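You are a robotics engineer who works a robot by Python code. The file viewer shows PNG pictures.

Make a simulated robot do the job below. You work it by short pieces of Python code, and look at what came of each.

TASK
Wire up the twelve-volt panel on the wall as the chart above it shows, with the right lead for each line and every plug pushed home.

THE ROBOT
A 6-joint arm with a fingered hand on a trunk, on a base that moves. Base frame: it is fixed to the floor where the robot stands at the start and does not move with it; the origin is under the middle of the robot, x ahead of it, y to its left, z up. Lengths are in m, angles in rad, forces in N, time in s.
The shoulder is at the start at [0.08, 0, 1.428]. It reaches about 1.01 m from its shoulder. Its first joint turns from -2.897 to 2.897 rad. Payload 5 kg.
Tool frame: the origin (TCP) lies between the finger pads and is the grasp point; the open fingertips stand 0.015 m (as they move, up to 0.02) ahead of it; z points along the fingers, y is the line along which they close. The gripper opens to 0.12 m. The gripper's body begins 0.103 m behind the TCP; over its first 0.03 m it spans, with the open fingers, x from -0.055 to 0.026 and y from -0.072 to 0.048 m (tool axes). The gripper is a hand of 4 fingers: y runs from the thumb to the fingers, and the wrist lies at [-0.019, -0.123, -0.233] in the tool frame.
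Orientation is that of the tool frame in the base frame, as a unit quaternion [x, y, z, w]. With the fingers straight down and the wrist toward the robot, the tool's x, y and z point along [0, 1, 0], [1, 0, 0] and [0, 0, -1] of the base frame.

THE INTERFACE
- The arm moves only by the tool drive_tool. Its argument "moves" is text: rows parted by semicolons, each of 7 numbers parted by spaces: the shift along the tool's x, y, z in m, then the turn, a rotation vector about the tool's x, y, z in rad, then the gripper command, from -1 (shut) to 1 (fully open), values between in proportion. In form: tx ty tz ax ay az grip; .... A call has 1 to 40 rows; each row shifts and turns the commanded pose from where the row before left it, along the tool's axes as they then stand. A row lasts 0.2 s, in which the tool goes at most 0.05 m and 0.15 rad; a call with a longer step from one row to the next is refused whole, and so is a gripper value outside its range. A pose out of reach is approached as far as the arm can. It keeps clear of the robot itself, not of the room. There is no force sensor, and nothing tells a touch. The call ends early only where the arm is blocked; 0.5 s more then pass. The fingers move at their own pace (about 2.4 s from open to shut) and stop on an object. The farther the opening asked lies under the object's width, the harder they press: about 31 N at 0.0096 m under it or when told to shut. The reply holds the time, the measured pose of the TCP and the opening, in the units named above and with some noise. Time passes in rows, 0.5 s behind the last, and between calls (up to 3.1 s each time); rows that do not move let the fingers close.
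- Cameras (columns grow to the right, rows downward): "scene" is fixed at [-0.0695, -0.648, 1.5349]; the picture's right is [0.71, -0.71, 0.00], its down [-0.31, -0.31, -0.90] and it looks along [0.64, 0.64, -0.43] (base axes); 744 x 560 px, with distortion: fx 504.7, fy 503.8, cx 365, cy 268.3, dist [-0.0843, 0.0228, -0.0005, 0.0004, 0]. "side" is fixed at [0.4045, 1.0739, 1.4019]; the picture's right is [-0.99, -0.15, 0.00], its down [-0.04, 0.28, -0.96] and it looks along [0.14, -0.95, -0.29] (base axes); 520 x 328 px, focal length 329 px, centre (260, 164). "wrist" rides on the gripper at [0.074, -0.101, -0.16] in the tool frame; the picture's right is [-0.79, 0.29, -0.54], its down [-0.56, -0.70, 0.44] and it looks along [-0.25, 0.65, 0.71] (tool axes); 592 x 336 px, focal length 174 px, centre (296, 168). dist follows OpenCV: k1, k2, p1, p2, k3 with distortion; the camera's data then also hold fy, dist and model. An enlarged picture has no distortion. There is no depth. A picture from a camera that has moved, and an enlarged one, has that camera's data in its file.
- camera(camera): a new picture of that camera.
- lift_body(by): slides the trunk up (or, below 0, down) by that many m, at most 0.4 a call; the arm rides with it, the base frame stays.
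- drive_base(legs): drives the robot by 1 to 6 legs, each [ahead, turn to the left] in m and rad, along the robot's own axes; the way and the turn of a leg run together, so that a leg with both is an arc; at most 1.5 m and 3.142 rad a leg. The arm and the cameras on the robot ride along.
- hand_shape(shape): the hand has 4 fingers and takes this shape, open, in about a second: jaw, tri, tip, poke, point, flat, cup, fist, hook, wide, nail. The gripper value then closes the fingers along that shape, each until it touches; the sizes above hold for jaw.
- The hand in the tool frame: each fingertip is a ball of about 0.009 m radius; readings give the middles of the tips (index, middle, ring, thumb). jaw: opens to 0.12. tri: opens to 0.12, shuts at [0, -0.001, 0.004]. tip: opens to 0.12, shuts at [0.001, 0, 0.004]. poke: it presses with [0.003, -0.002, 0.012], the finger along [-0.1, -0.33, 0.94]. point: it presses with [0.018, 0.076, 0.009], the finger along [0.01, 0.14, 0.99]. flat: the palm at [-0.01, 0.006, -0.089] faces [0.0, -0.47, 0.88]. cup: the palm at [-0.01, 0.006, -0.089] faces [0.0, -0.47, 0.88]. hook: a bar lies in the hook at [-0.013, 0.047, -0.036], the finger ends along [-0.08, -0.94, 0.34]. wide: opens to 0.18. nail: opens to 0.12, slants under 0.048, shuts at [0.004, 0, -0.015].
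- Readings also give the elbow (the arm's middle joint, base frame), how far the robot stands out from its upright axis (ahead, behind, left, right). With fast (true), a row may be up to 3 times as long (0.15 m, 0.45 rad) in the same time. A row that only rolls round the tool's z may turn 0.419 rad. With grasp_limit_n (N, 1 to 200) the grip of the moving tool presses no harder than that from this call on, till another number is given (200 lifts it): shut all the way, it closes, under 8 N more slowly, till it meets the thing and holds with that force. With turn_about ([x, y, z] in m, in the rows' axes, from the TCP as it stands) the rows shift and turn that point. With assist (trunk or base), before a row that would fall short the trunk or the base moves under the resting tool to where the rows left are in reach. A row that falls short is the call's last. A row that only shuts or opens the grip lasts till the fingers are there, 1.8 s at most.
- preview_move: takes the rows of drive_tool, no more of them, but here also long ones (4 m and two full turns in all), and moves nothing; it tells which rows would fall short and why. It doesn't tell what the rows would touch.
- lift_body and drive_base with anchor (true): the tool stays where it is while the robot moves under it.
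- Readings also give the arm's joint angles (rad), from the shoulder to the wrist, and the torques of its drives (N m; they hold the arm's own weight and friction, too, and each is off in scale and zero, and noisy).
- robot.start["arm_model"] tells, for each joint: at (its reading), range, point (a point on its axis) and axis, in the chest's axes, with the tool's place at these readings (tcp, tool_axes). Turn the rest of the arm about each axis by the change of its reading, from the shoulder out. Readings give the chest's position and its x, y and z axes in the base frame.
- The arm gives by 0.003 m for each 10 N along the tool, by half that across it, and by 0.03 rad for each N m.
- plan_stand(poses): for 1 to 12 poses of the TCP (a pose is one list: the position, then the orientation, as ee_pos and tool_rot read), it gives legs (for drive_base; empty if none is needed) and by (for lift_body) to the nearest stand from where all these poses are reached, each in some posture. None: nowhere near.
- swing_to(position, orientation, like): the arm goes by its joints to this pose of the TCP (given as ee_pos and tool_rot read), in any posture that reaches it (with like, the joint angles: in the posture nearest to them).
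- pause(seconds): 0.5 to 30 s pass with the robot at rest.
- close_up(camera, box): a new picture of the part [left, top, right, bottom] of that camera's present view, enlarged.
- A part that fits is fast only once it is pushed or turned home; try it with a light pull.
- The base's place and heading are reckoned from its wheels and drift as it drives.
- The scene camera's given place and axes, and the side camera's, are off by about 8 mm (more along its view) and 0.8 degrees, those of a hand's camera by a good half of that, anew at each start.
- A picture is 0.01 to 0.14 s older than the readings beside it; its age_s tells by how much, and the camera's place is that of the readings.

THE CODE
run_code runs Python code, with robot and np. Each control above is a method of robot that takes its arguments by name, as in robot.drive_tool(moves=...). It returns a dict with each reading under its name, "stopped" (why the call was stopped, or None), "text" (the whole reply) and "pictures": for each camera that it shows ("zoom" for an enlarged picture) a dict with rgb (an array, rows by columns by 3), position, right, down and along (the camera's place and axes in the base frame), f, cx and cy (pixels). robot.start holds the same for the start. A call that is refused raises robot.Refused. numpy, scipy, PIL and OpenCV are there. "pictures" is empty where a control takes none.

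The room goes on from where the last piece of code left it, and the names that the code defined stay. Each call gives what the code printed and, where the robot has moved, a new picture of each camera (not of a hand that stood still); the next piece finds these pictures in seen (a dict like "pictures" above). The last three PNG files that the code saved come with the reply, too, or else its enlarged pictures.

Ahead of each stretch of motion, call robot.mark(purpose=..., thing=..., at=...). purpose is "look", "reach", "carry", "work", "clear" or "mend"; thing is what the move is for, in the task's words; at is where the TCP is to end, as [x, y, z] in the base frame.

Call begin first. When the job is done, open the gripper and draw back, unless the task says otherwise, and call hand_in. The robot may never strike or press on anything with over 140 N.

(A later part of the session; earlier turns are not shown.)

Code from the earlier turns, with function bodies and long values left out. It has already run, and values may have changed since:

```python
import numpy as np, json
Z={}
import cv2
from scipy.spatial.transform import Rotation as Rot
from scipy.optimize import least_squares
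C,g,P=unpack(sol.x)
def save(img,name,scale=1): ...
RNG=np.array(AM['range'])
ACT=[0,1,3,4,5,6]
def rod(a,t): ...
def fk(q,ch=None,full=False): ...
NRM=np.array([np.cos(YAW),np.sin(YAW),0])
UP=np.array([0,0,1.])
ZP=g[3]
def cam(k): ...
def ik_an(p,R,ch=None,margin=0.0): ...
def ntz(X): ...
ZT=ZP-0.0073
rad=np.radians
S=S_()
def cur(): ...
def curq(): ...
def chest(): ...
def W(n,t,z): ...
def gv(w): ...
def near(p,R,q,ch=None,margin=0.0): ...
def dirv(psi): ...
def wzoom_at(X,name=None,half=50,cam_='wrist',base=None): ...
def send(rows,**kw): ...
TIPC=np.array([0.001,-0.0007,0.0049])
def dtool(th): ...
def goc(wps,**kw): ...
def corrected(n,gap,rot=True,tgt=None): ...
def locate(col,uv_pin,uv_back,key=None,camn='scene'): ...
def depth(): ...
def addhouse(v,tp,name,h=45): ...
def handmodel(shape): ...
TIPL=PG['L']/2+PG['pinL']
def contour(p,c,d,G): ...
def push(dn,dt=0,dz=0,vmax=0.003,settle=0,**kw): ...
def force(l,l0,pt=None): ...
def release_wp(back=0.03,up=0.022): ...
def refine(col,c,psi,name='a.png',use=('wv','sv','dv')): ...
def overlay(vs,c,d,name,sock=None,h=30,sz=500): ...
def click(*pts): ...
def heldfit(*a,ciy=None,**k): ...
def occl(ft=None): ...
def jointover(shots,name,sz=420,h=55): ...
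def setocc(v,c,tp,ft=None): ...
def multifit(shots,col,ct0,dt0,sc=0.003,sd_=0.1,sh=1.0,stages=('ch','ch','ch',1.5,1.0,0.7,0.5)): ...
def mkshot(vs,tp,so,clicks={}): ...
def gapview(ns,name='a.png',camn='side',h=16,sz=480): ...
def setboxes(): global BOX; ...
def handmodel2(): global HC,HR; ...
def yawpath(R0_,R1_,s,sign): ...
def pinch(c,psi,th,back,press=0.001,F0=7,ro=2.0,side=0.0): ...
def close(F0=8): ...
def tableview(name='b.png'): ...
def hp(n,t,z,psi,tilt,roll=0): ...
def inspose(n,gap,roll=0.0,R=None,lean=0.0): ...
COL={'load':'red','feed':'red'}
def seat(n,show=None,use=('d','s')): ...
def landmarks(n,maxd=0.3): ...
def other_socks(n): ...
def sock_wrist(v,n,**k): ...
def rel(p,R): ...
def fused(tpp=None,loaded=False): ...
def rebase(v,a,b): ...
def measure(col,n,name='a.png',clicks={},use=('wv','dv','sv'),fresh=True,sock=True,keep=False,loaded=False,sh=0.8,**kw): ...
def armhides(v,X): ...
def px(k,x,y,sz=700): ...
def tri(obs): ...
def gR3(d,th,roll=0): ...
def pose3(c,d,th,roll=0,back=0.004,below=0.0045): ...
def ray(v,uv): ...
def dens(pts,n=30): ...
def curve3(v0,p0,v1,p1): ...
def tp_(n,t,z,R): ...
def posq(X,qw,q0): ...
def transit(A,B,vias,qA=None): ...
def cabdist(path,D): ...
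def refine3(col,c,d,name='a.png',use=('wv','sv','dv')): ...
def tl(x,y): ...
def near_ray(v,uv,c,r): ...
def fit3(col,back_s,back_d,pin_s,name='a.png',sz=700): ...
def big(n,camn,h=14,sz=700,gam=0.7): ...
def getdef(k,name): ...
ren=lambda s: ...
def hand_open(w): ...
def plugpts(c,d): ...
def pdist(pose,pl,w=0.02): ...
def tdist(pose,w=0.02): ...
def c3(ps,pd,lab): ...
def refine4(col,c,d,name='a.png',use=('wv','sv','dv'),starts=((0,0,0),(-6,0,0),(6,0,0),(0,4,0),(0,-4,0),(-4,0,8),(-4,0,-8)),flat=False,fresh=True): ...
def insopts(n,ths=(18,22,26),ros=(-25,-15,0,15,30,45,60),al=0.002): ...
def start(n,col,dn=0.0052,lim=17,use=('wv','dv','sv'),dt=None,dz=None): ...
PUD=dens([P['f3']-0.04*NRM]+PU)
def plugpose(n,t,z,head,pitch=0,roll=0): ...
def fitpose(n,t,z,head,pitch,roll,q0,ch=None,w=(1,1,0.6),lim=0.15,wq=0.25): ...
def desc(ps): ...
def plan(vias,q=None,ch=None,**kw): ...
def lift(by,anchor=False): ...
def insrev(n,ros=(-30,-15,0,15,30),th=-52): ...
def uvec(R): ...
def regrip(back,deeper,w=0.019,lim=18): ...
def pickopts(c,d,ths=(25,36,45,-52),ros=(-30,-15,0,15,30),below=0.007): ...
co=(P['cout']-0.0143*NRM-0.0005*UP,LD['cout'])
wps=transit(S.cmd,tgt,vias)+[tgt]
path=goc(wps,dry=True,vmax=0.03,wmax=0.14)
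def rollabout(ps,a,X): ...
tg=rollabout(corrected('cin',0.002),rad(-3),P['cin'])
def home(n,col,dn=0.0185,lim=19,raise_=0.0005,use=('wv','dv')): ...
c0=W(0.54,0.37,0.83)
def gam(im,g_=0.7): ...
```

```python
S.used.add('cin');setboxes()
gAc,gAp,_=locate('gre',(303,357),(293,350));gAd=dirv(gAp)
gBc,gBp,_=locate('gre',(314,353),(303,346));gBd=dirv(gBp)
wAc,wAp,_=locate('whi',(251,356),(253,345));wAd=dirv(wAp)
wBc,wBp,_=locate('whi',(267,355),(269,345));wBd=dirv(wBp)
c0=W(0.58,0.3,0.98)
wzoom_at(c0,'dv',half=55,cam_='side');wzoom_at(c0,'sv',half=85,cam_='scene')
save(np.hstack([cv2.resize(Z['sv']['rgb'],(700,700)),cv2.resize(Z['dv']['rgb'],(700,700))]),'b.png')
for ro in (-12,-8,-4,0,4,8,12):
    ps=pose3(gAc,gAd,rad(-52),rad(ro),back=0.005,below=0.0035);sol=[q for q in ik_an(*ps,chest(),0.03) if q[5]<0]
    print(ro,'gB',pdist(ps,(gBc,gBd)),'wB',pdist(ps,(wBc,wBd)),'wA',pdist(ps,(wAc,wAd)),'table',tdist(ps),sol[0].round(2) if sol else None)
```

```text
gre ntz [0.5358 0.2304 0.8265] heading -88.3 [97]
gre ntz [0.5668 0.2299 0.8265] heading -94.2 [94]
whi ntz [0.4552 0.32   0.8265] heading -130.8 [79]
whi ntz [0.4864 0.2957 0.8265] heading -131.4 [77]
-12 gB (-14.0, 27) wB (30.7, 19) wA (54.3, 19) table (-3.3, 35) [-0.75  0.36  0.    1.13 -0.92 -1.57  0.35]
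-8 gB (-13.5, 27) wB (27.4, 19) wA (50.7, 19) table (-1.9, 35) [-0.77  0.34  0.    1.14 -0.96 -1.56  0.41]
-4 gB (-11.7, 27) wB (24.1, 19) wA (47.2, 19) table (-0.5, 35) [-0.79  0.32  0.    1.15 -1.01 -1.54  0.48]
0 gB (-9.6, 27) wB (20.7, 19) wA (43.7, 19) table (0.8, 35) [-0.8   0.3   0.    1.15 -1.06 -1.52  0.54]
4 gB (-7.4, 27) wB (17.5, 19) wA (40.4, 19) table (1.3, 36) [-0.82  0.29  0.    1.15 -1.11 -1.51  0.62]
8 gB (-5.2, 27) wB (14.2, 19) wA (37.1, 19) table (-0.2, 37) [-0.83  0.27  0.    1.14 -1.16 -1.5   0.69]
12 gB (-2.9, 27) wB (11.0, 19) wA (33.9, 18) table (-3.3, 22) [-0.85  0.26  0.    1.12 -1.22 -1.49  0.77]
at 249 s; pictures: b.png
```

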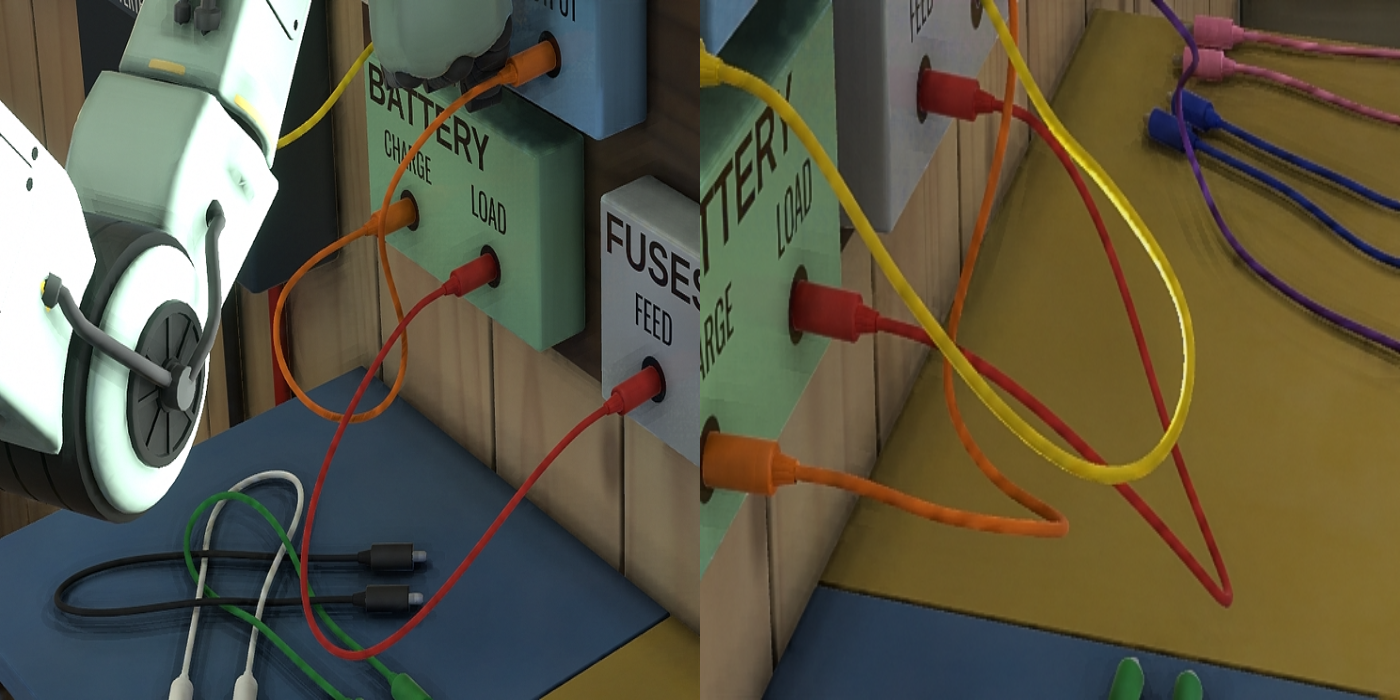

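```python
lat=np.cross(gAd,UP);print(ntz(lat))
for ro in (4,7):
  for w in (0.018,):
    for sh in (0,4,8,12,16,20):
        s=''
        for up in (0,2,4,6,8):
            ps=pose3(gAc+sh*1e-3*lat+up*1e-3*UP,gAd,rad(-52),rad(ro),back=0.005,below=0.0035)
            s+=f' | up {up}: gB {pdist(ps,(gBc,gBd),w)[0]:.0f} gA {pdist(ps,(gAc,gAd),w)[0]:.0f}'
        print(ro,w,'shift',sh,s,'table',tdist(pose3(gAc,gAd,rad(-52),rad(ro),back=0.005,below=0.0035),w))
vs=[cam('sv'),cam('dv')]
R1=c3([(440,292),(400,330),(370,380),(335,440),(310,520),(305,590),(325,640),(355,657)],[(880,322),(950,350),(1020,400),(1100,465),(1170,535),(1225,600)],'red load')
R2=c3([(355,657),(400,640),(450,580),(500,515),(550,455),(605,410)],[(1225,600),(1210,540),(1175,440),(1140,330),(1100,215),(1050,135),(1005,105)],'red feed')
O1=c3([(365,230),(320,258),(285,295),(276,345),(300,395),(345,419)],[(800,470),(860,490),(930,512),(1000,527),(1060,530)],'ora charge')
O2=c3([(345,419),(385,405),(405,360),(395,290),(381,230),(390,170),(440,115),(495,82)],[(1060,525),(1010,485),(965,440),(948,380),(960,300),(985,210),(1008,110),(1013,10)],'ora cout')
RD=dens([P['load']-0.04*NRM]+R1+R2+[P['feed']-0.04*NRM]);OD=dens([P['charge']-0.04*NRM]+O1+O2+[P['cout']-0.04*NRM])
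```

```text
[-0.9954 -0.0961  0.    ]
4 0.018 shift 0  | up 0: gB -8 gA 3 | up 2: gB -6 gA 3 | up 4: gB -4 gA 4 | up 6: gB -2 gA 5 | up 8: gB 0 gA 6 table (1.4, 36)
4 0.018 shift 4  | up 0: gB -7 gA -1 | up 2: gB -5 gA -0 | up 4: gB -3 gA 1 | up 6: gB -1 gA 2 | up 8: gB 1 gA 3 table (1.4, 36)
4 0.018 shift 8  | up 0: gB -4 gA -5 | up 2: gB -3 gA -4 | up 4: gB -1 gA -3 | up 6: gB 0 gA -1 | up 8: gB 2 gA 0 table (1.4, 36)
4 0.018 shift 12  | up 0: gB -2 gA -8 | up 2: gB -0 gA -7 | up 4: gB 1 gA -6 | up 6: gB 3 gA -4 | up 8: gB 4 gA -2 table (1.4, 36)
4 0.018 shift 16  | up 0: gB 2 gA -11 | up 2: gB 3 gA -9 | up 4: gB 4 gA -8 | up 6: gB 5 gA -6 | up 8: gB 7 gA -4 table (1.4, 36)
4 0.018 shift 20  | up 0: gB 4 gA -12 | up 2: gB 6 gA -10 | up 4: gB 7 gA -8 | up 6: gB 8 gA -6 | up 8: gB 10 gA -4 table (1.4, 36)
7 0.018 shift 0  | up 0: gB -6 gA 3 | up 2: gB -4 gA 3 | up 4: gB -2 gA 4 | up 6: gB 0 gA 4 | up 8: gB 2 gA 5 table (0.4, 36)
7 0.018 shift 4  | up 0: gB -5 gA -1 | up 2: gB -3 gA -0 | up 4: gB -1 gA 1 | up 6: gB 1 gA 2 | up 8: gB 3 gA 3 table (0.4, 36)
7 0.018 shift 8  | up 0: gB -3 gA -5 | up 2: gB -1 gA -4 | up 4: gB 0 gA -2 | up 6: gB 2 gA -1 | up 8: gB 4 gA 1 table (0.4, 36)
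7 0.018 shift 12  | up 0: gB -0 gA -8 | up 2: gB 1 gA -6 | up 4: gB 3 gA -5 | up 6: gB 4 gA -3 | up 8: gB 6 gA -2 table (0.4, 36)
7 0.018 shift 16  | up 0: gB 3 gA -10 | up 2: gB 4 gA -8 | up 4: gB 6 gA -7 | up 6: gB 7 gA -5 | up 8: gB 8 gA -3 table (0.4, 36)
7 0.018 shift 20  | up 0: gB 6 gA -11 | up 2: gB 8 gA -9 | up 4: gB 9 gA -7 | up 6: gB 10 gA -5 | up 8: gB 11 gA -3 table (0.4, 36)
red load [([0.653, 0.308, 0.983], np.float64(0.0)), ([0.619, 0.304, 0.975], np.float64(0.2)), ([0.591, 0.298, 0.96], np.float64(0.2)), ([0.559, 0.292, 0.942], np.float64(0.5)), ([0.53, 0.278, 0.916], np.float64(0.2)), ([0.514, 0.262, 0.893], np.float64(0.1)), ([0.514, 0.241, 0.876], np.float64(0.1)), ([0.524, 0.225, 0.871], np.float64(0.5))]
red feed [([0.522, 0.221, 0.874], np.float64(0.1)), ([0.539, 0.199, 0.886], np.float64(0.3)), ([0.564, 0.181, 0.916], np.float64(0.3)), ([0.589, 0.164, 0.947], np.float64(0.2)), ([0.617, 0.153, 0.971], np.float64(0.5)), ([0.651, 0.145, 0.983], np.float64(3.2))]
ora charge [([0.655, 0.395, 0.985], np.float64(0.6)), ([0.619, 0.395, 0.981], np.float64(0.1)), ([0.586, 0.386, 0.974], np.float64(0.0)), ([0.564, 0.364, 0.963], np.float64(0.3)), ([0.564, 0.337, 0.947], np.float64(1.2)), ([0.583, 0.318, 0.934], np.float64(0.2))]
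ora cout [([0.58, 0.313, 0.937], np.float64(0.0)), ([0.604, 0.303, 0.941], np.float64(0.3)), ([0.621, 0.304, 0.958], np.float64(0.2)), ([0.617, 0.306, 0.996], np.float64(0.1)), ([0.603, 0.297, 1.035], np.float64(0.1)), ([0.6, 0.281, 1.071], np.float64(0.3)), ([0.616, 0.268, 1.08], np.float64(37.5)), ([0.631, 0.248, 1.085], np.float64(67.7))]
at 249 s; pictures: none, as the robot has not moved
```

```python
print(S.r['time'],S.r['opening'],desc(S.cmd),sorted(S.used))
YD=dens([P['solar']-0.04*NRM,W(0.6,0.45,1.08),W(0.55,0.44,1.02),W(0.52,0.40,0.99),W(0.5,0.36,1.02),W(0.55,0.34,1.08),P['cin']-0.04*NRM])
OD=dens([P['charge']-0.04*NRM]+O1+O2[:6]+[W(0.625,0.255,1.105),P['cout']-0.04*NRM])
S.th=rad(24);S.dt=dtool(S.th)
rw=release_wp(back=0.025,up=0.02)
lat=np.cross(gAd,UP)
def gpose(sh,up,bk=0.0,c=None,d=None,ro=6): 
    c=gAc if c is None else c;d=gAd if d is None else d
    return pose3(c+sh*np.cross(d,UP)+up*UP-bk*d,d,rad(-52),rad(ro),back=0.005,below=0.0035)
pre=gpose(0.0,0.016,0.004);pre0=gpose(0.028,0.026,0.04)
wps=rw+transit(rw[-1],pre0,[(0.57,0.29,1.16,0.1),(0.46,0.26,1.10,0.4),(0.435,0.265,0.98,0.78),(0.465,0.275,0.885,0.98)])+[pre0,pre]
path=goc(wps,dry=True,vmax=0.035,wmax=0.13)
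print('red',cabdist(path,RD));print('ora',cabdist(path,OD));print('yel',cabdist(path,YD))
print('white',[min(pdist(ps,(wBc,wBd))[0],pdist(ps,(wAc,wAd))[0]) for ps in path[-8:]])
```

```text
248.5 0.0031 [0.672 0.333 1.115] head -3 pitch 0 roll 52 ['charge', 'cin', 'cout', 'f3', 'feed', 'load', 'solar']
Traceback (most recent call last):
  File "code191", line 11, in <module>
    wps=rw+transit(rw[-1],pre0,[(0.57,0.29,1.16,0.1),(0.46,0.26,1.10,0.4),(0.435,0.265,0.98,0.78),(0.465,0.275,0.885,0.98)])+[pre0,pre]
           ~~~~~~~^^^^^^^^^^^^^^^^^^^^^^^^^^^^^^^^^^^^^^^^^^^^^^^^^^^^^^^^^^^^^^^^^^^^^^^^^^^^^^^^^^^^^^^^^^^^^^^^^^^^^^^^^^
  File "code114", line 9, in transit
    qa=near(*A,curq() if qA is None else qA);qb=near(*B,qa);out=[]
                                                ~~~~^^^^^^^
  File "code18", line 29, in near
    return min(s,key=lambda x:abs(x-q).sum()) if s else None
           ~~~^^^^^^^^^^^^^^^^^^^^^^^^^^^^^^^
  File "code18", line 29, in <lambda>
    return min(s,key=lambda x:abs(x-q).sum()) if s else None
                                  ~^~
TypeError: unsupported operand type(s) for -: 'float' and 'NoneType'
at 249 s; pictures: none, as the robot has not moved
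```

```python
def release2(back=0.025,up=0.022,lim=0.06):
    out=[];q=curq()
    for p,R in release_wp(back,up):
        X=p+R@TIPC
        def f(x):
            q2=q.copy();q2[ACT]=x;p2,R2=fk(q2,chest())[:2]
            return np.r_[(p2+R2@TIPC-X)*300,Rot.from_matrix(R2@R.T).as_rotvec()]
        q2=near(p,R,q,margin=lim)
        if q2 is not None: out.append((p,R));q=q2;continue
        s=least_squares(f,np.clip(q[ACT],RNG[ACT,0]+lim+1e-6,RNG[ACT,1]-lim-1e-6),bounds=(RNG[ACT,0]+lim,RNG[ACT,1]-lim))
        q=q.copy();q[ACT]=s.x;out.append(tuple(fk(q,chest())[:2]));print('turned by',np.degrees(np.linalg.norm(s.fun[3:])).round(1))
    return out
rw=release2(0.025,0.02)
wps=rw+transit(rw[-1],pre0,[(0.57,0.29,1.16,0.1),(0.46,0.26,1.10,0.4),(0.435,0.265,0.98,0.78),(0.465,0.275,0.885,0.98)])+[pre0,pre]
path=goc(wps,dry=True,vmax=0.035,wmax=0.13)
print('red',cabdist(path,RD));print('ora',cabdist(path,OD));print('yel',cabdist(path,YD))
print('white',[min(pdist(ps,(wBc,wBd))[0],pdist(ps,(wAc,wAd))[0]) for ps in path[-8:]])
```

```text
turned by 1.5
turned by 5.0
rows 28 max joint step 0.20 limit margin 0.06 clearance 0.001 (row,sphere,box (0, 24, 13)) q_end [-0.83  0.28  0.    1.2  -1.13 -1.53  0.61]
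red [0.11, 0.119, 0.139, 0.159, 0.17, 0.176, 0.18, 0.18, 0.176, 0.17, 0.164, 0.156, 0.148, 0.139, 0.129, 0.118, 0.107, 0.096, 0.083, 0.069, 0.055, 0.039, 0.025, 0.018, 0.002, -0.005, -0.015, -0.007]
ora [0.001, 0.001, 0.008, 0.037, 0.06, 0.077, 0.094, 0.11, 0.121, 0.124, 0.126, 0.127, 0.126, 0.125, 0.125, 0.125, 0.126, 0.126, 0.118, 0.104, 0.09, 0.079, 0.071, 0.064, 0.043, 0.027, 0.024, 0.024]
yel [0.022, 0.036, 0.05, 0.067, 0.081, 0.09, 0.098, 0.107, 0.115, 0.117, 0.117, 0.116, 0.114, 0.112, 0.11, 0.107, 0.105, 0.097, 0.082, 0.067, 0.054, 0.049, 0.053, 0.06, 0.062, 0.063, 0.059, 0.056]
white [93.5, 77.4, 60.9, 45.6, 23.8, 14.8, 21.7, 28.4]
at 249 s; pictures: none, as the robot has not moved
```

```python
def limfix(ps,q,lim=0.06):
    p,R=ps;q2=near(p,R,q,margin=lim)
    if q2 is not None: return ps,q2
    X=p+R@TIPC
    def f(x):
        q2=q.copy();q2[ACT]=x;p2,R2=fk(q2,chest())[:2]
        return np.r_[(p2+R2@TIPC-X)*300,Rot.from_matrix(R2@R.T).as_rotvec()]
    s=least_squares(f,np.clip(q[ACT],RNG[ACT,0]+lim+1e-6,RNG[ACT,1]-lim-1e-6),bounds=(RNG[ACT,0]+lim,RNG[ACT,1]-lim))
    q=q.copy();q[ACT]=s.x;return tuple(fk(q,chest())[:2]),q
p,R=S.cmd;u=uvec(R);q=curq();rw=[]
for off in (-0.008*NRM+0.004*u,-0.03*NRM+0.014*u+0.009*UP):
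    ps,q=limfix((p+off,R),q);rw.append(ps)
wps=rw+transit(rw[-1],pre0,[(0.57,0.30,1.16,0.1),(0.46,0.26,1.10,0.4),(0.435,0.265,0.98,0.78),(0.465,0.275,0.885,0.98)])+[pre0,pre]
path=goc(wps,dry=True,vmax=0.035,wmax=0.13);print([pdist(ps,co,0.02)[0] for ps in path[:4]])
robot.mark(purpose='clear',thing='yellow lead, plug in the charger input',at=[float(x) for x in rw[-1][0]])
send([f'0 0 0 0 0 0 {gv(0.0195):.4f}'])
robot.mark(purpose='reach',thing='green lead, first plug',at=[float(x) for x in gpose(0.014,0)[0]])
S.th=rad(-52);S.dt=dtool(S.th)
goc(wps,vmax=0.035,wmax=0.13)
print(seat('cin'),seat('cout'));gapview(['solar','cin','cout'],name='b.png')
gAc,gAd=refine4('gre',gAc,gAd,flat=True,starts=((0,0,0),(0,4,0),(0,-4,0)))
```

```text
rows 28 max joint step 0.20 limit margin 0.06 clearance 0.007 (row,sphere,box (0, 24, 13)) q_end [-0.83  0.28  0.    1.2  -1.13 -1.53  0.61]
[5.8, 16.7, 32.0, 57.9]
rows 28 max joint step 0.20 limit margin 0.06 clearance 0.007 (row,sphere,box (0, 24, 13)) q_end [-0.83  0.28  0.    1.2  -1.13 -1.53  0.61]
t=256.0 ntz [0.5366 0.2286 0.8387] open 0.0211 err mm [-0.3  3.6 -0.7] rot [6. 1. 3.] tips [0.0037, 0.0188, -0.0144] [0.0032, -0.02, -0.0169]
(np.float64(-0.03), array([ 1.   , -0.017,  0.013]), [99, 93]) (np.float64(0.31), array([0.997, 0.044, 0.064]), [103, 92])
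at [0.5357 0.2306 0.8267] moved [-0.1  0.1  0.2] heading -88.0 pitch 0.1 n [41, 75, 26] wrist offs [-0.3 -1.3]
at 256 s; pictures: scene, wrist, side, b.png, a.png
```

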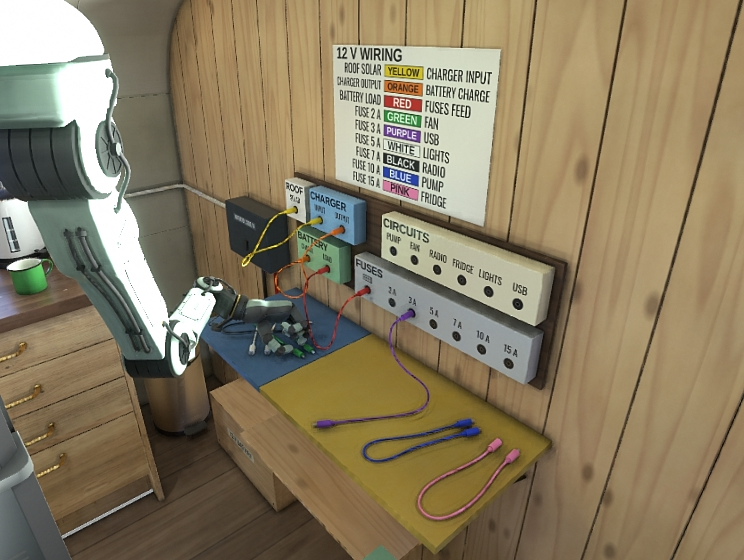

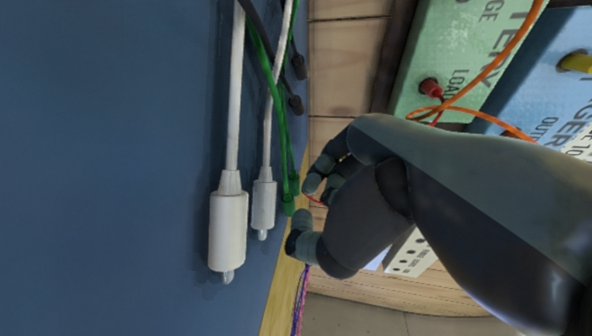

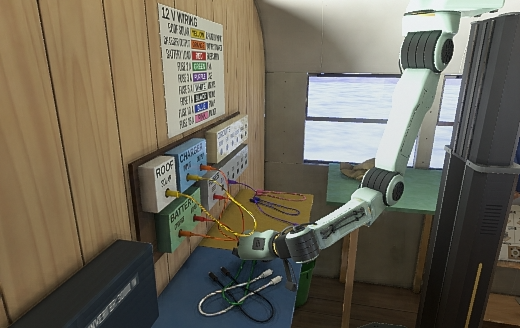

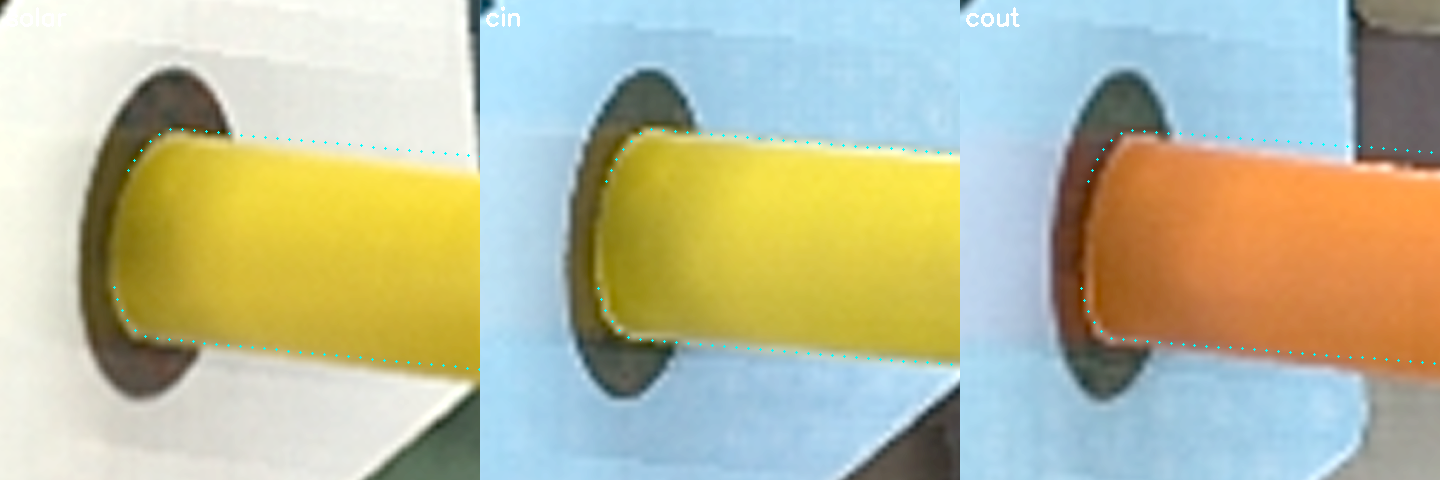

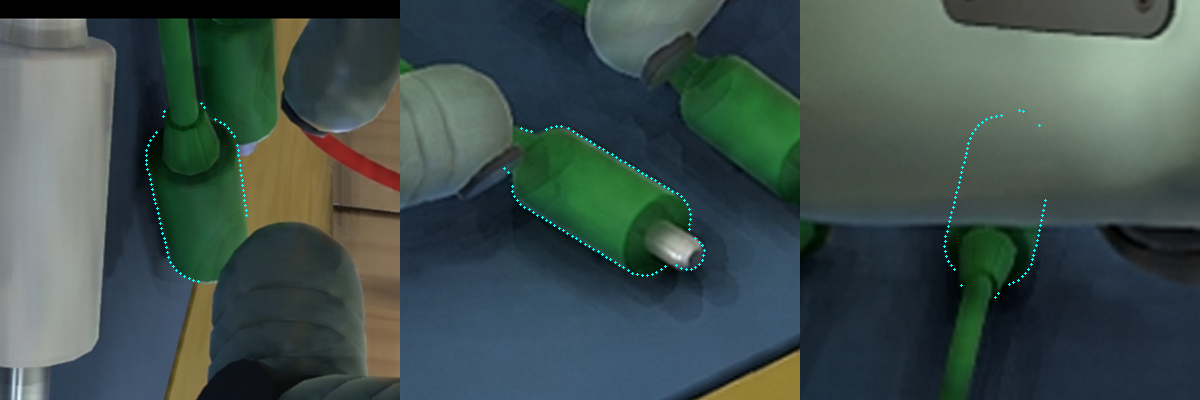

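```python
S.L0=S.log[-1]
wps=[gpose(sh*1e-3,up*1e-3,-0.002) for sh,up in ((0.5,9.5),(6,6),(11,2.5),(14.5,0.3),(16,-1.6))]
Q=rod(UP,rad(-3))
wps[-1]=gpose(0.016,-0.0016,-0.002,d=Q@gAd)
goc(wps,vmax=0.008,wmax=0.06,ramp=2,settle=0,force=True)
S.ct=TIPC+np.array([0,0,0.006])+0.001*S.dt
print(force(S.log[-1],S.L0)[0],[round(float((cur()[0]+cur()[1]@np.array(S.r['fingertips'][i]))[2]-ZP)*1000,1) for i in (0,3)])
c2,d2=refine4('gre',gAc+0.012*lat,rod(UP,rad(-5))@gAd,flat=True,starts=((0,0,0),(0,4,0),(0,-4,0),(0,0,8),(0,0,-8)),use=('wv','sv'))
p,R=cur();S.ct=R.T@(c2-p);S.dt=R.T@d2;depth()
```

```text
rows 6 max joint step 0.03 limit margin 0.45 clearance 0.001 (row,sphere,box (5, 22, 6)) q_end [-0.84  0.28  0.    1.15 -1.13 -1.56  0.68]
t=257.7 ntz [0.5208 0.2225 0.8267] open 0.0217 err mm [0.  4.2 4.7] rot [ 12. -22.  -2.] tips [0.0035, 0.0208, -0.0156] [0.0032, -0.02, -0.0169]
[ -0.8  -1.2 -11.8] [9.8, 5.7]
at [0.524  0.2303 0.8265] moved [ 0.3  0.9 -0.3] heading -91.8 pitch 0.5 n [18, 83] wrist offs [-0.7 -1.2]
plug centre from tips mm: along 7.0 side 3.1 below 8.3 tips apart 40.8 tilt 50.8
at 258 s; pictures: scene, wrist, side, a.png
```

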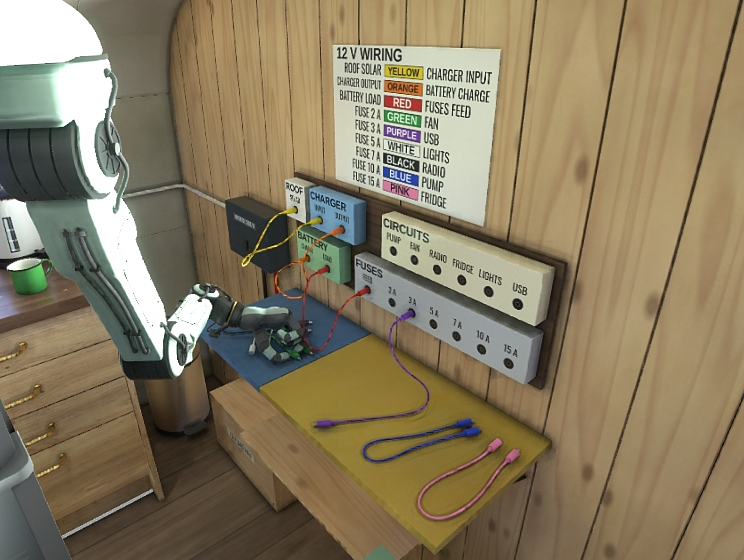

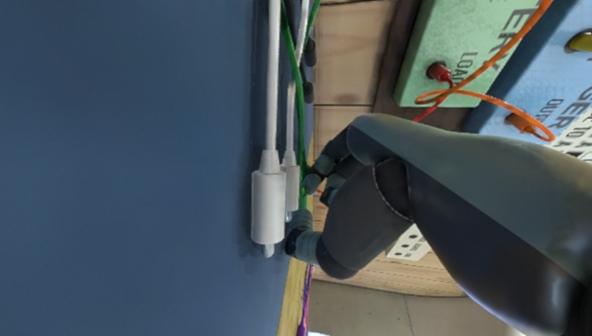

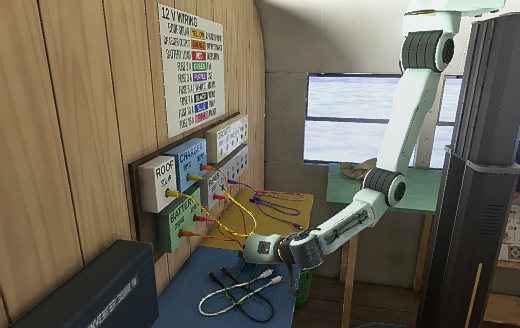

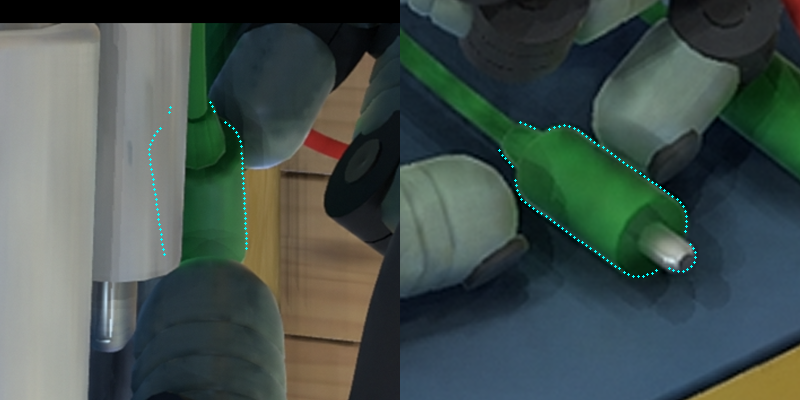

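```python
def contact(l0=None,w_=0.021,ids=(3,22,37,35,36,27,26,38,33,34,39,40,31,32)):
    l=S.log[-1];l0=S.L0 if l0 is None else l0
    q=np.array(l['joint angles']);pp,RR,pts,axs=fk(q,np.array(l['chest position']),True)
    dt=(np.array(l['joint torques'])-np.array(l0['joint torques']))[ACT]
    H,r=hand_open(w_);w=1/np.array([0.6,0.7,0.5,0.15,0.12,0.06]);out=[]
    for i in ids:
        X=pp+RR@H[i];J=np.cross(axs,X-pts);F=np.linalg.lstsq(J*w[:,None],dt*w,rcond=None)[0]
        out.append((round(float(np.linalg.norm((J@F-dt)*w)),2),i,ntz(F).round(1).tolist(),'z',round(float(X[2]-r[i]-ZT)*1000,1),ntz(X)[:2].round(3).tolist()))
    for o in sorted(out)[:6]: print(o)
contact()
wzoom_at(c2,'sv',half=40,cam_='scene');save(gam(cv2.resize(Z['sv']['rgb'],None,fx=1.5,fy=1.5,interpolation=cv2.INTER_CUBIC)),'b.png')
```

```text
(0.83, 35, [-0.1, -0.9, -11.9], 'z', 5.4, [0.539, 0.238])
(0.92, 33, [0.2, -0.8, -11.7], 'z', 34.9, [0.55, 0.243])
(1.02, 39, [-0.1, -0.8, -12.1], 'z', 31.7, [0.534, 0.242])
(1.33, 27, [0.4, -0.8, -11.7], 'z', 10.5, [0.552, 0.243])
(1.66, 31, [0.1, -1.0, -11.7], 'z', 57.0, [0.541, 0.234])
(2.83, 34, [-0.6, -0.9, -12.3], 'z', 28.4, [0.518, 0.242])
at 258 s; pictures: b.png
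```

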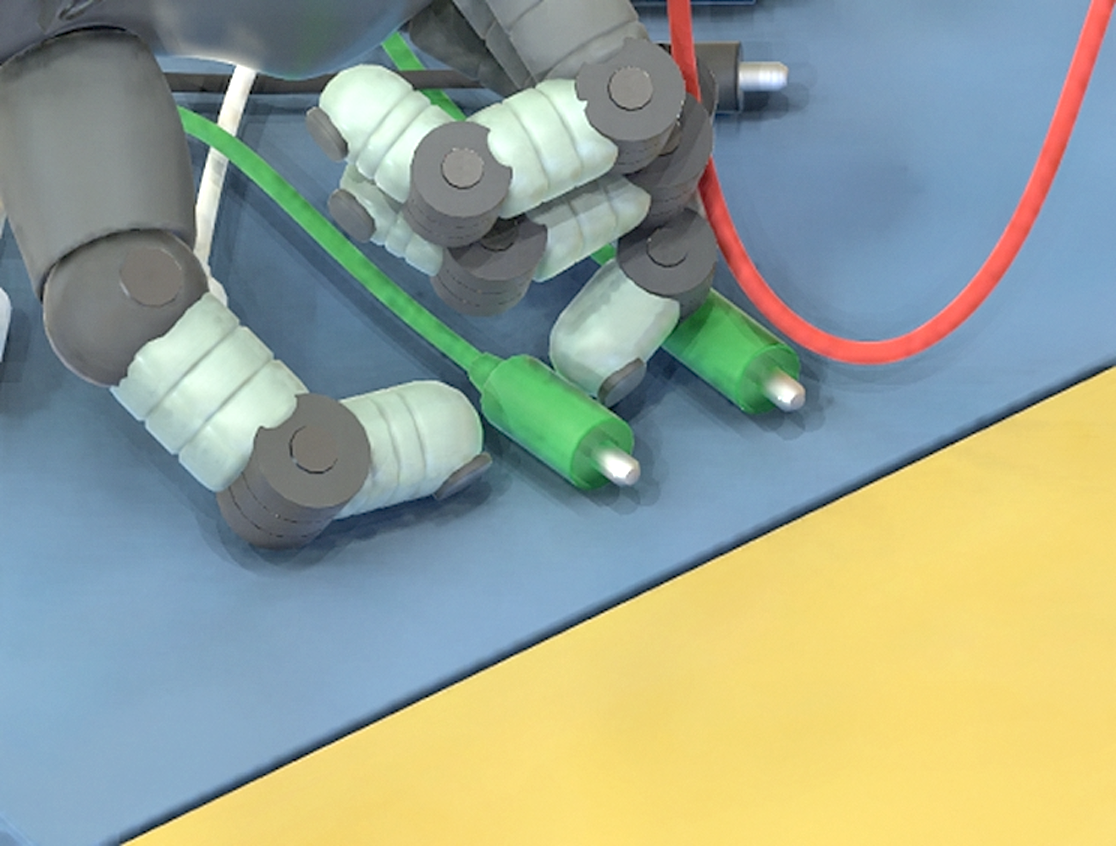

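```python
d3=rod(UP,rad(-5))@d2
wps=[gpose(0.004,0.004,-0.0045,c=c2,d=d2,ro=6),gpose(0.011,0.0022,-0.0048,c=c2,d=d3,ro=4.5),gpose(0.0145,-0.0012,-0.005,c=c2,d=d3,ro=3)]
goc(wps,vmax=0.007,wmax=0.05,ramp=1,settle=0,force=True)
print(force(S.log[-1],S.L0)[0],[round(float((cur()[0]+cur()[1]@np.array(S.r['fingertips'][i]))[2]-ZP)*1000,1) for i in (0,3)]);contact()
c3_,d3_=refine4('gre',c2+0.01*lat,d3,flat=True,starts=((0,0,0),(0,4,0),(0,-4,0),(0,0,8),(0,0,-8)),use=('wv','sv'))
p,R=cur();S.ct=R.T@(c3_-p);S.dt=R.T@d3_;depth()
```

```text
rows 4 max joint step 0.03 limit margin 0.35 clearance 0.003 (row,sphere,box (3, 22, 6)) q_end [-0.84  0.33  0.    1.09 -1.08 -1.65  0.69]
t=259.6 ntz [0.5096 0.2192 0.8228] open 0.021 err mm [0.5 2.7 0.5] rot [ 6. -4. -3.] tips [0.0042, 0.0195, -0.0137] [0.0023, -0.0194, -0.0169]
[-3.6  1.3 -2.1] [2.5, 3.7]
(2.75, 36, [-3.8, 1.4, -2.2], 'z', 0.4, [0.489, 0.234])
(2.76, 37, [-4.0, 1.4, -2.2], 'z', 1.5, [0.475, 0.238])
(2.79, 34, [-4.0, 1.4, -2.3], 'z', 25.1, [0.511, 0.237])
(2.81, 31, [-4.1, 1.4, -2.5], 'z', 52.1, [0.535, 0.227])
(2.83, 22, [-4.1, 1.4, -2.2], 'z', 3.0, [0.461, 0.242])
(2.87, 39, [-4.0, 1.3, -2.3], 'z', 27.3, [0.527, 0.236])
at [0.5144 0.2306 0.8265] moved [0.4 1.3 0. ] heading -98.8 pitch 0.3 n [24, 81] wrist offs [-0.6 -0. ]
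plug centre from tips mm: along 2.3 side 4.3 below 3.4 tips apart 39.1 tilt 51.7
at 260 s; pictures: scene, wrist, side, a.png
```

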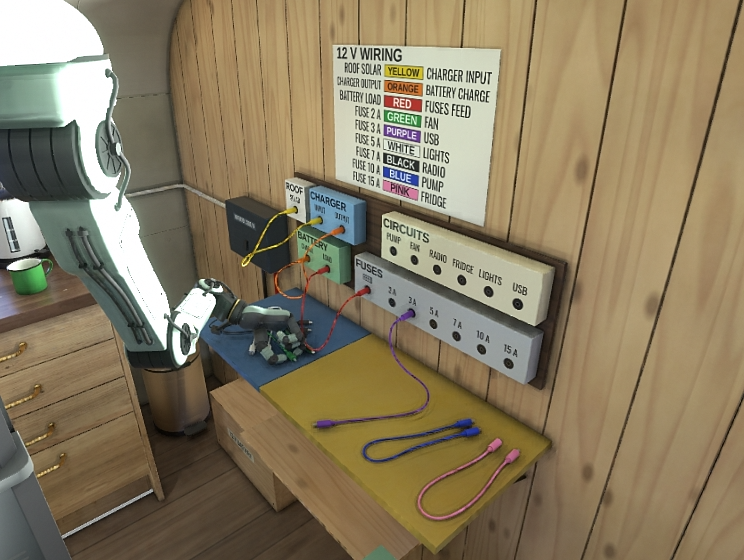

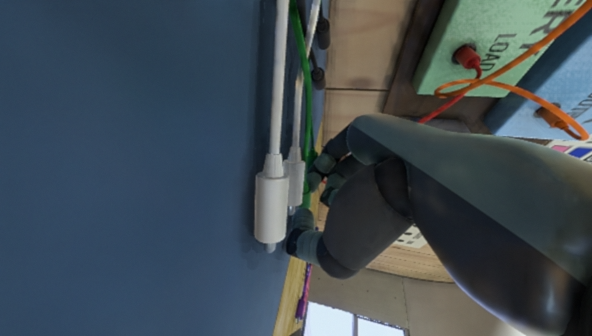

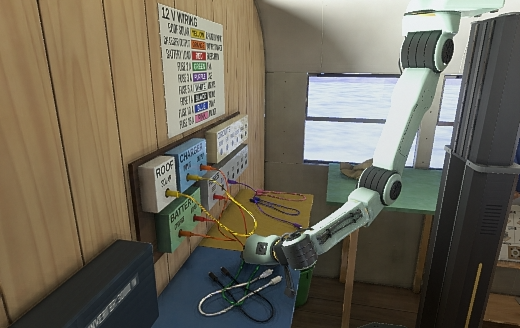

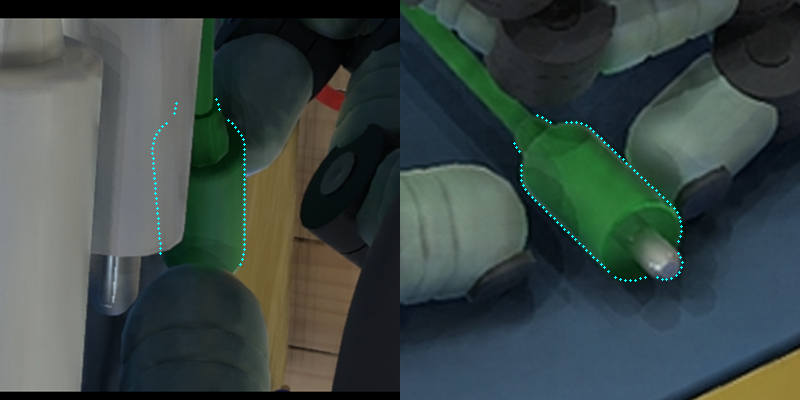

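```python
p,R=S.cmd
goc([(p-0.0032*d3_-0.002*lat,R)],vmax=0.005,ramp=1,settle=0,force=True)
close(9)
S.th=rad(-52);S.dt=dtool(S.th);S.ct=TIPC+0.0055*S.dt+R.T@np.array([0,0,-0.0034])
f=measure('gre',None,use=('wv','sv'))
wps=plan([(0.495,0.20,0.842,-100,2,2),(0.46,0.12,0.90,-102,14,0),(0.45,0.03,1.0,-98,28,0),(0.46,-0.04,1.10,-90,34,0)])
path=goc([(S.cmd[0]+0.008*UP,S.cmd[1])]+wps,dry=True,vmax=0.025,wmax=0.1);print(cabdist(path,RD),min(cabdist(path,PUD)))
```

```text
rows 1 max joint step 0.02 limit margin 0.35 clearance 0.003 (row,sphere,box (0, 22, 6)) q_end [-0.84  0.34  0.    1.07 -1.08 -1.65  0.7 ]
t=260.4 ntz [0.5112 0.2212 0.823 ] open 0.0206 err mm [-0.2  1.4  0.8] rot [ 2.  0. -4.] tips [0.0041, 0.0193, -0.015] [0.0012, -0.0206, -0.016]
t=261.3 ntz [0.5127 0.2228 0.8251] open 0.0083 tips [0.0044, 0.0144, -0.0124] [0.0016, -0.0161, -0.016]
force [-4.8  1.8 -7.6] tips over plug axis mm [3.5, 6.2]
others []
dir [-0.108 -0.994  0.012] hand err [0.3 0.2 0.5] n [17, 69] sd tip [0.47 0.66 0.61] tip-sock mm None
plug centre from tips mm: along 5.5 side -0.7 below 3.9 tips apart 30.8 tilt 51.5
[0.495 0.2   0.842] head -103 pitch 2 roll 2 [-0.82  0.28  1.2  -1.08 -1.74  0.63]
[0.46 0.12 0.9 ] head -105 pitch 14 roll 1 [-0.79  0.13  1.47 -1.24 -1.86  0.34]
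[0.45 0.03 1.  ] head -102 pitch 28 roll 2 [-0.69 -0.03  1.81 -1.47 -1.77 -0.08]
[ 0.46 -0.04  1.1 ] head -94 pitch 34 roll 2 [-0.54 -0.16  2.17 -1.48 -1.5  -0.4 ]
rows 19 max joint step 0.08 limit margin 0.15 clearance 0.011 (row,sphere,box (0, 22, 6)) q_end [-0.54 -0.16  0.    2.17 -1.48 -1.5  -0.4 ]
[-0.005, -0.003, -0.003, -0.002, 0.007, 0.023, 0.038, 0.048, 0.06, 0.073, 0.086, 0.1, 0.113, 0.129, 0.146, 0.162, 0.178, 0.188, 0.194] 0.143
at 261 s; pictures: scene, wrist, side, a.png
```

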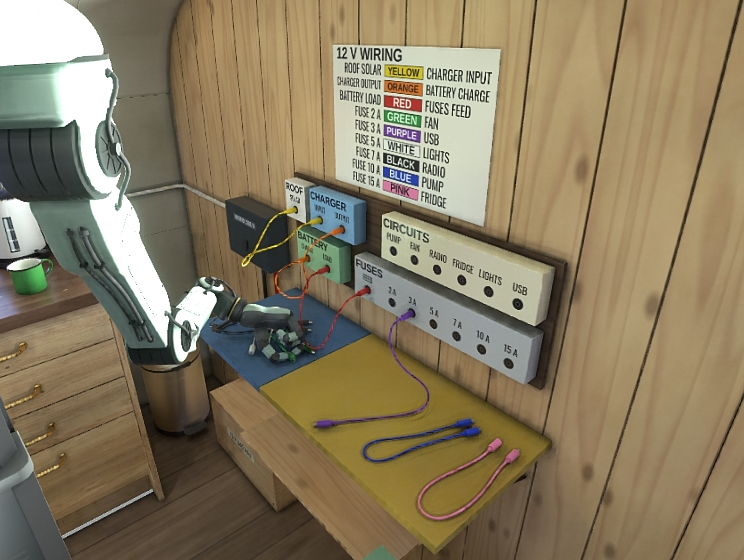

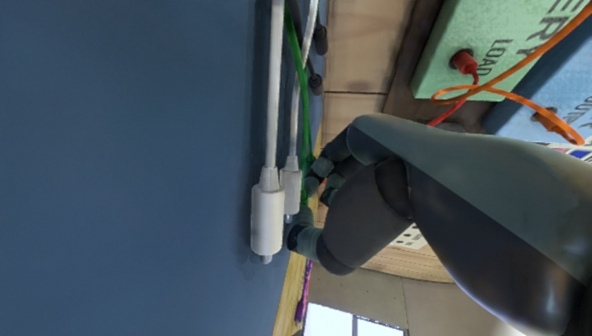

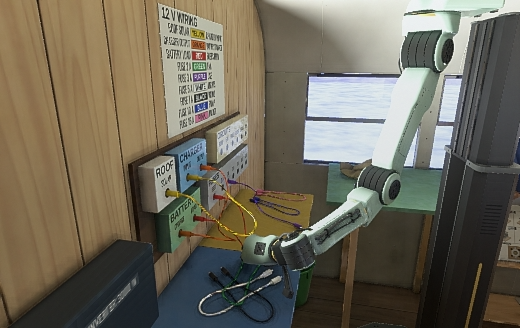

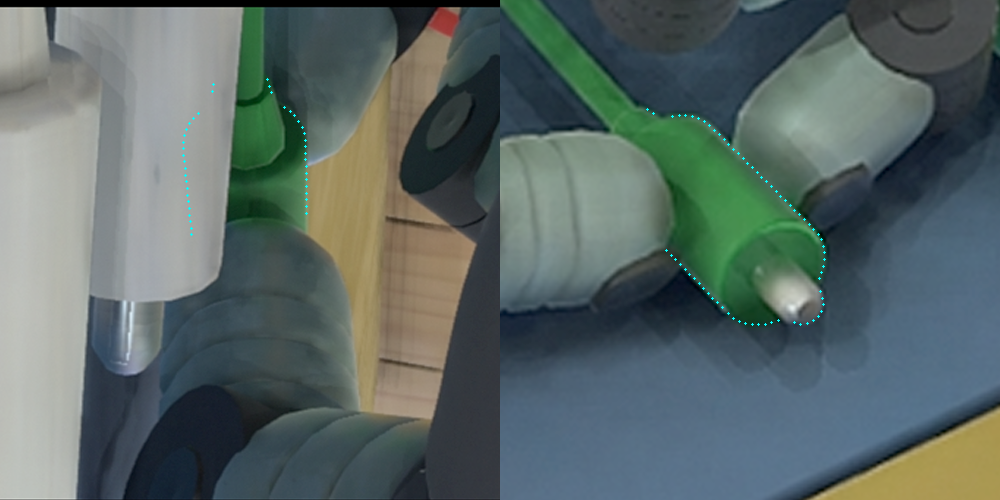

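```python
robot.mark(purpose='carry',thing='green lead, draw it out of the weave toward the fan socket',at=[float(x) for x in wps[-1][0]])
S.wps=wps
goc([(S.cmd[0]+0.008*UP,S.cmd[1])]+wps[:3],vmax=0.022,wmax=0.1,grasp_limit_n=12)
S.ct=TIPC+0.0055*S.dt+np.array([0.0035,0,0.0028])
f=measure('gre',None)
c0=W(0.52,0.26,0.85)
wzoom_at(c0,'dv',half=85,cam_='side');save(gam(cv2.resize(Z['dv']['rgb'],None,fx=2.4,fy=2.4,interpolation=cv2.INTER_CUBIC)),'b.png')
```

```text
rows 15 max joint step 0.07 limit margin 0.15 clearance 0.011 (row,sphere,box (0, 22, 6)) q_end [-0.69 -0.03  0.    1.81 -1.47 -1.77 -0.08]
t=264.7 ntz [0.4509 0.0231 1.0004] open 0.0058 err mm [-0.1  1.1 -0.9] rot [ 2. -5. -5.] tips [0.0047, 0.0113, -0.013] [0.0022, -0.0158, -0.0166]
others []
dir [-0.127 -0.864  0.487] hand err [-0.4 -0.  -0.4] n [31, 39] sd tip [1.04 0.74 0.77] tip-sock mm None
plug centre from tips mm: along 7.0 side 0.6 below 4.4 tips apart 27.5 tilt 50.6
at 265 s; pictures: scene, wrist, side, a.png, b.png
```

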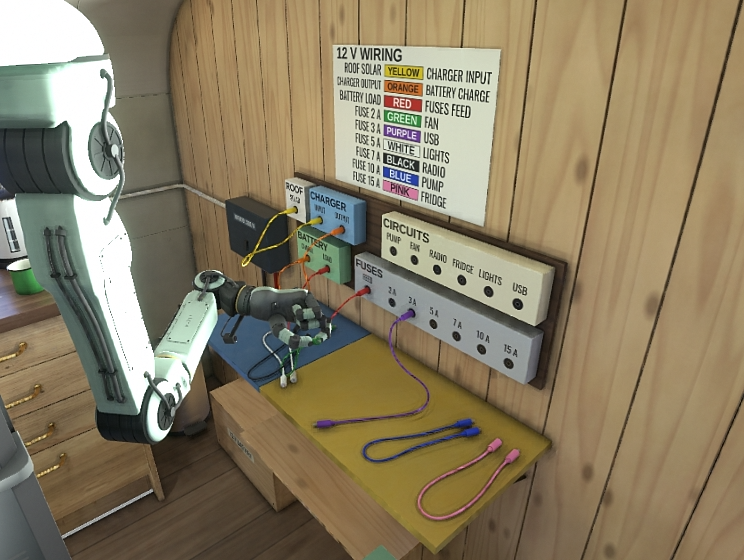

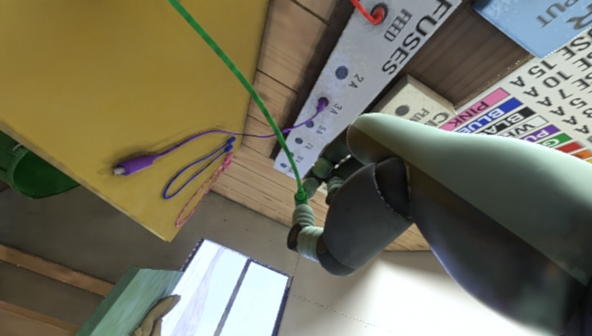

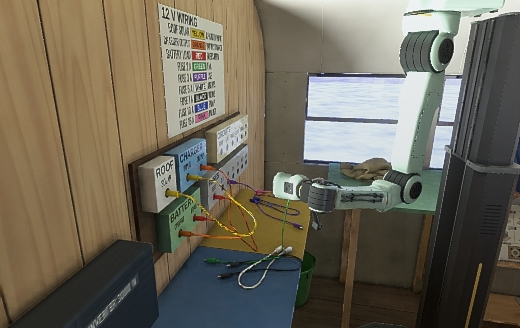

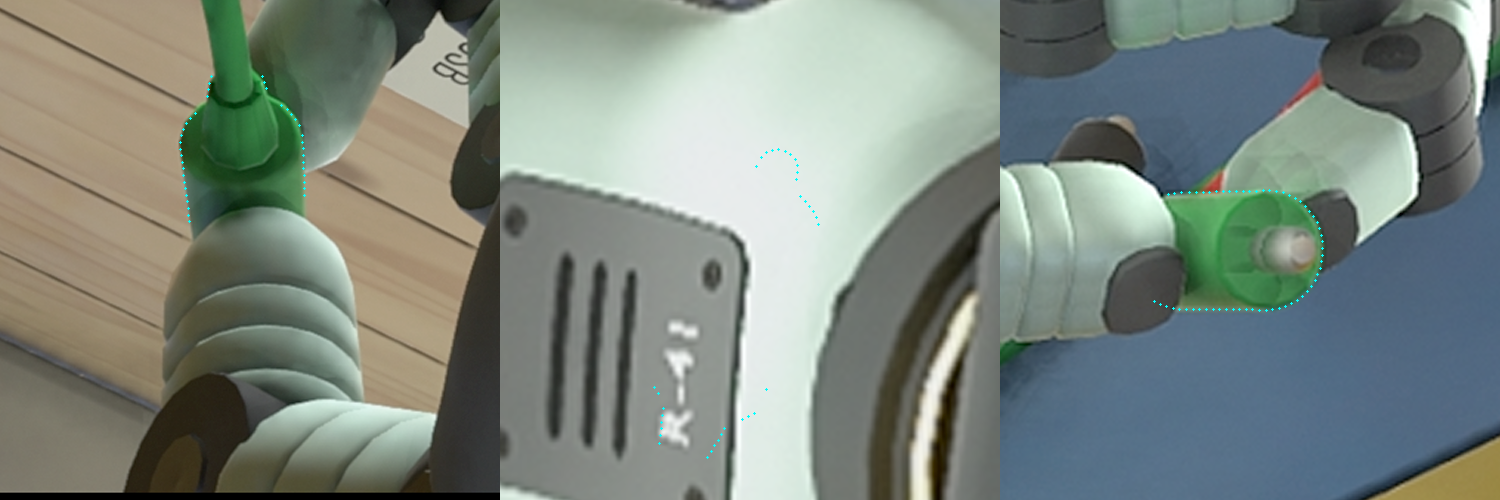

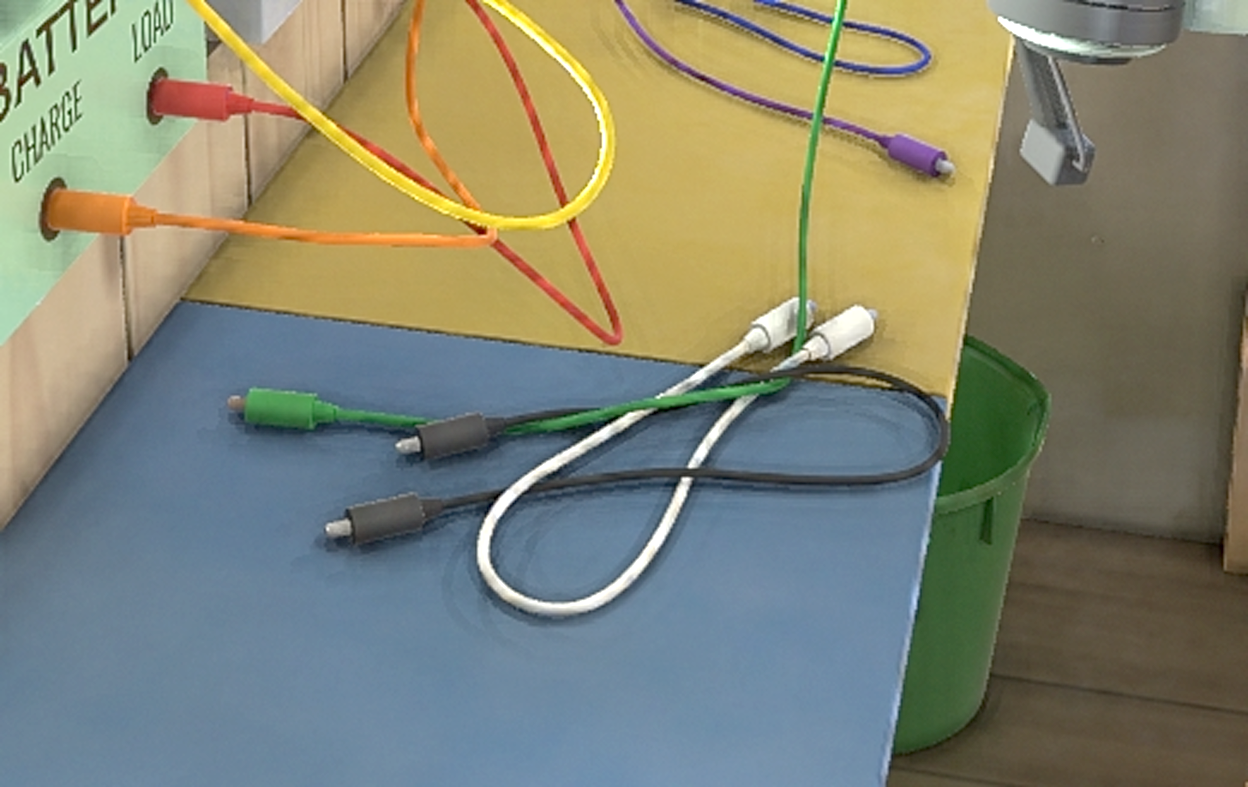

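```python
wps=plan([(0.49,0.01,1.06,-88,36,0),(0.54,-0.01,1.14,-68,42,0)])
goc(wps,vmax=0.018,wmax=0.08)
f=measure('gre',None)
c0=W(0.52,0.2,0.88)
wzoom_at(c0,'dv',half=85,cam_='side');save(gam(cv2.resize(Z['dv']['rgb'],None,fx=2.4,fy=2.4,interpolation=cv2.INTER_CUBIC)),'b.png')
```

```text
[0.49 0.01 1.06] head -92 pitch 37 roll 3 [-0.62 -0.08  1.94 -1.53 -1.52 -0.28]
[ 0.54 -0.01  1.14] head -73 pitch 43 roll 3 [-0.43 -0.18  2.21 -1.34 -1.02 -0.55]
rows 12 max joint step 0.09 limit margin 0.25 clearance 0.111 (row,sphere,box (11, 25, 1)) q_end [-0.43 -0.18  0.    2.21 -1.34 -1.02 -0.55]
t=267.9 ntz [ 0.5442 -0.0152  1.1411] open 0.0059 err mm [-0.1 -0.1 -1.7] rot [ 4. -4. -1.] tips [0.0047, 0.0113, -0.013] [0.0016, -0.0149, -0.015]
others []
dir [ 0.299 -0.65   0.699] hand err [-0.3 -0.6 -1.5] n [30, 61] sd tip [0.77 0.69 0.42] tip-sock mm None
plug centre from tips mm: along 3.9 side -1.1 below 4.0 tips apart 26.5 tilt 49.6
at 271 s; pictures: scene, wrist, side, a.png, b.png
```

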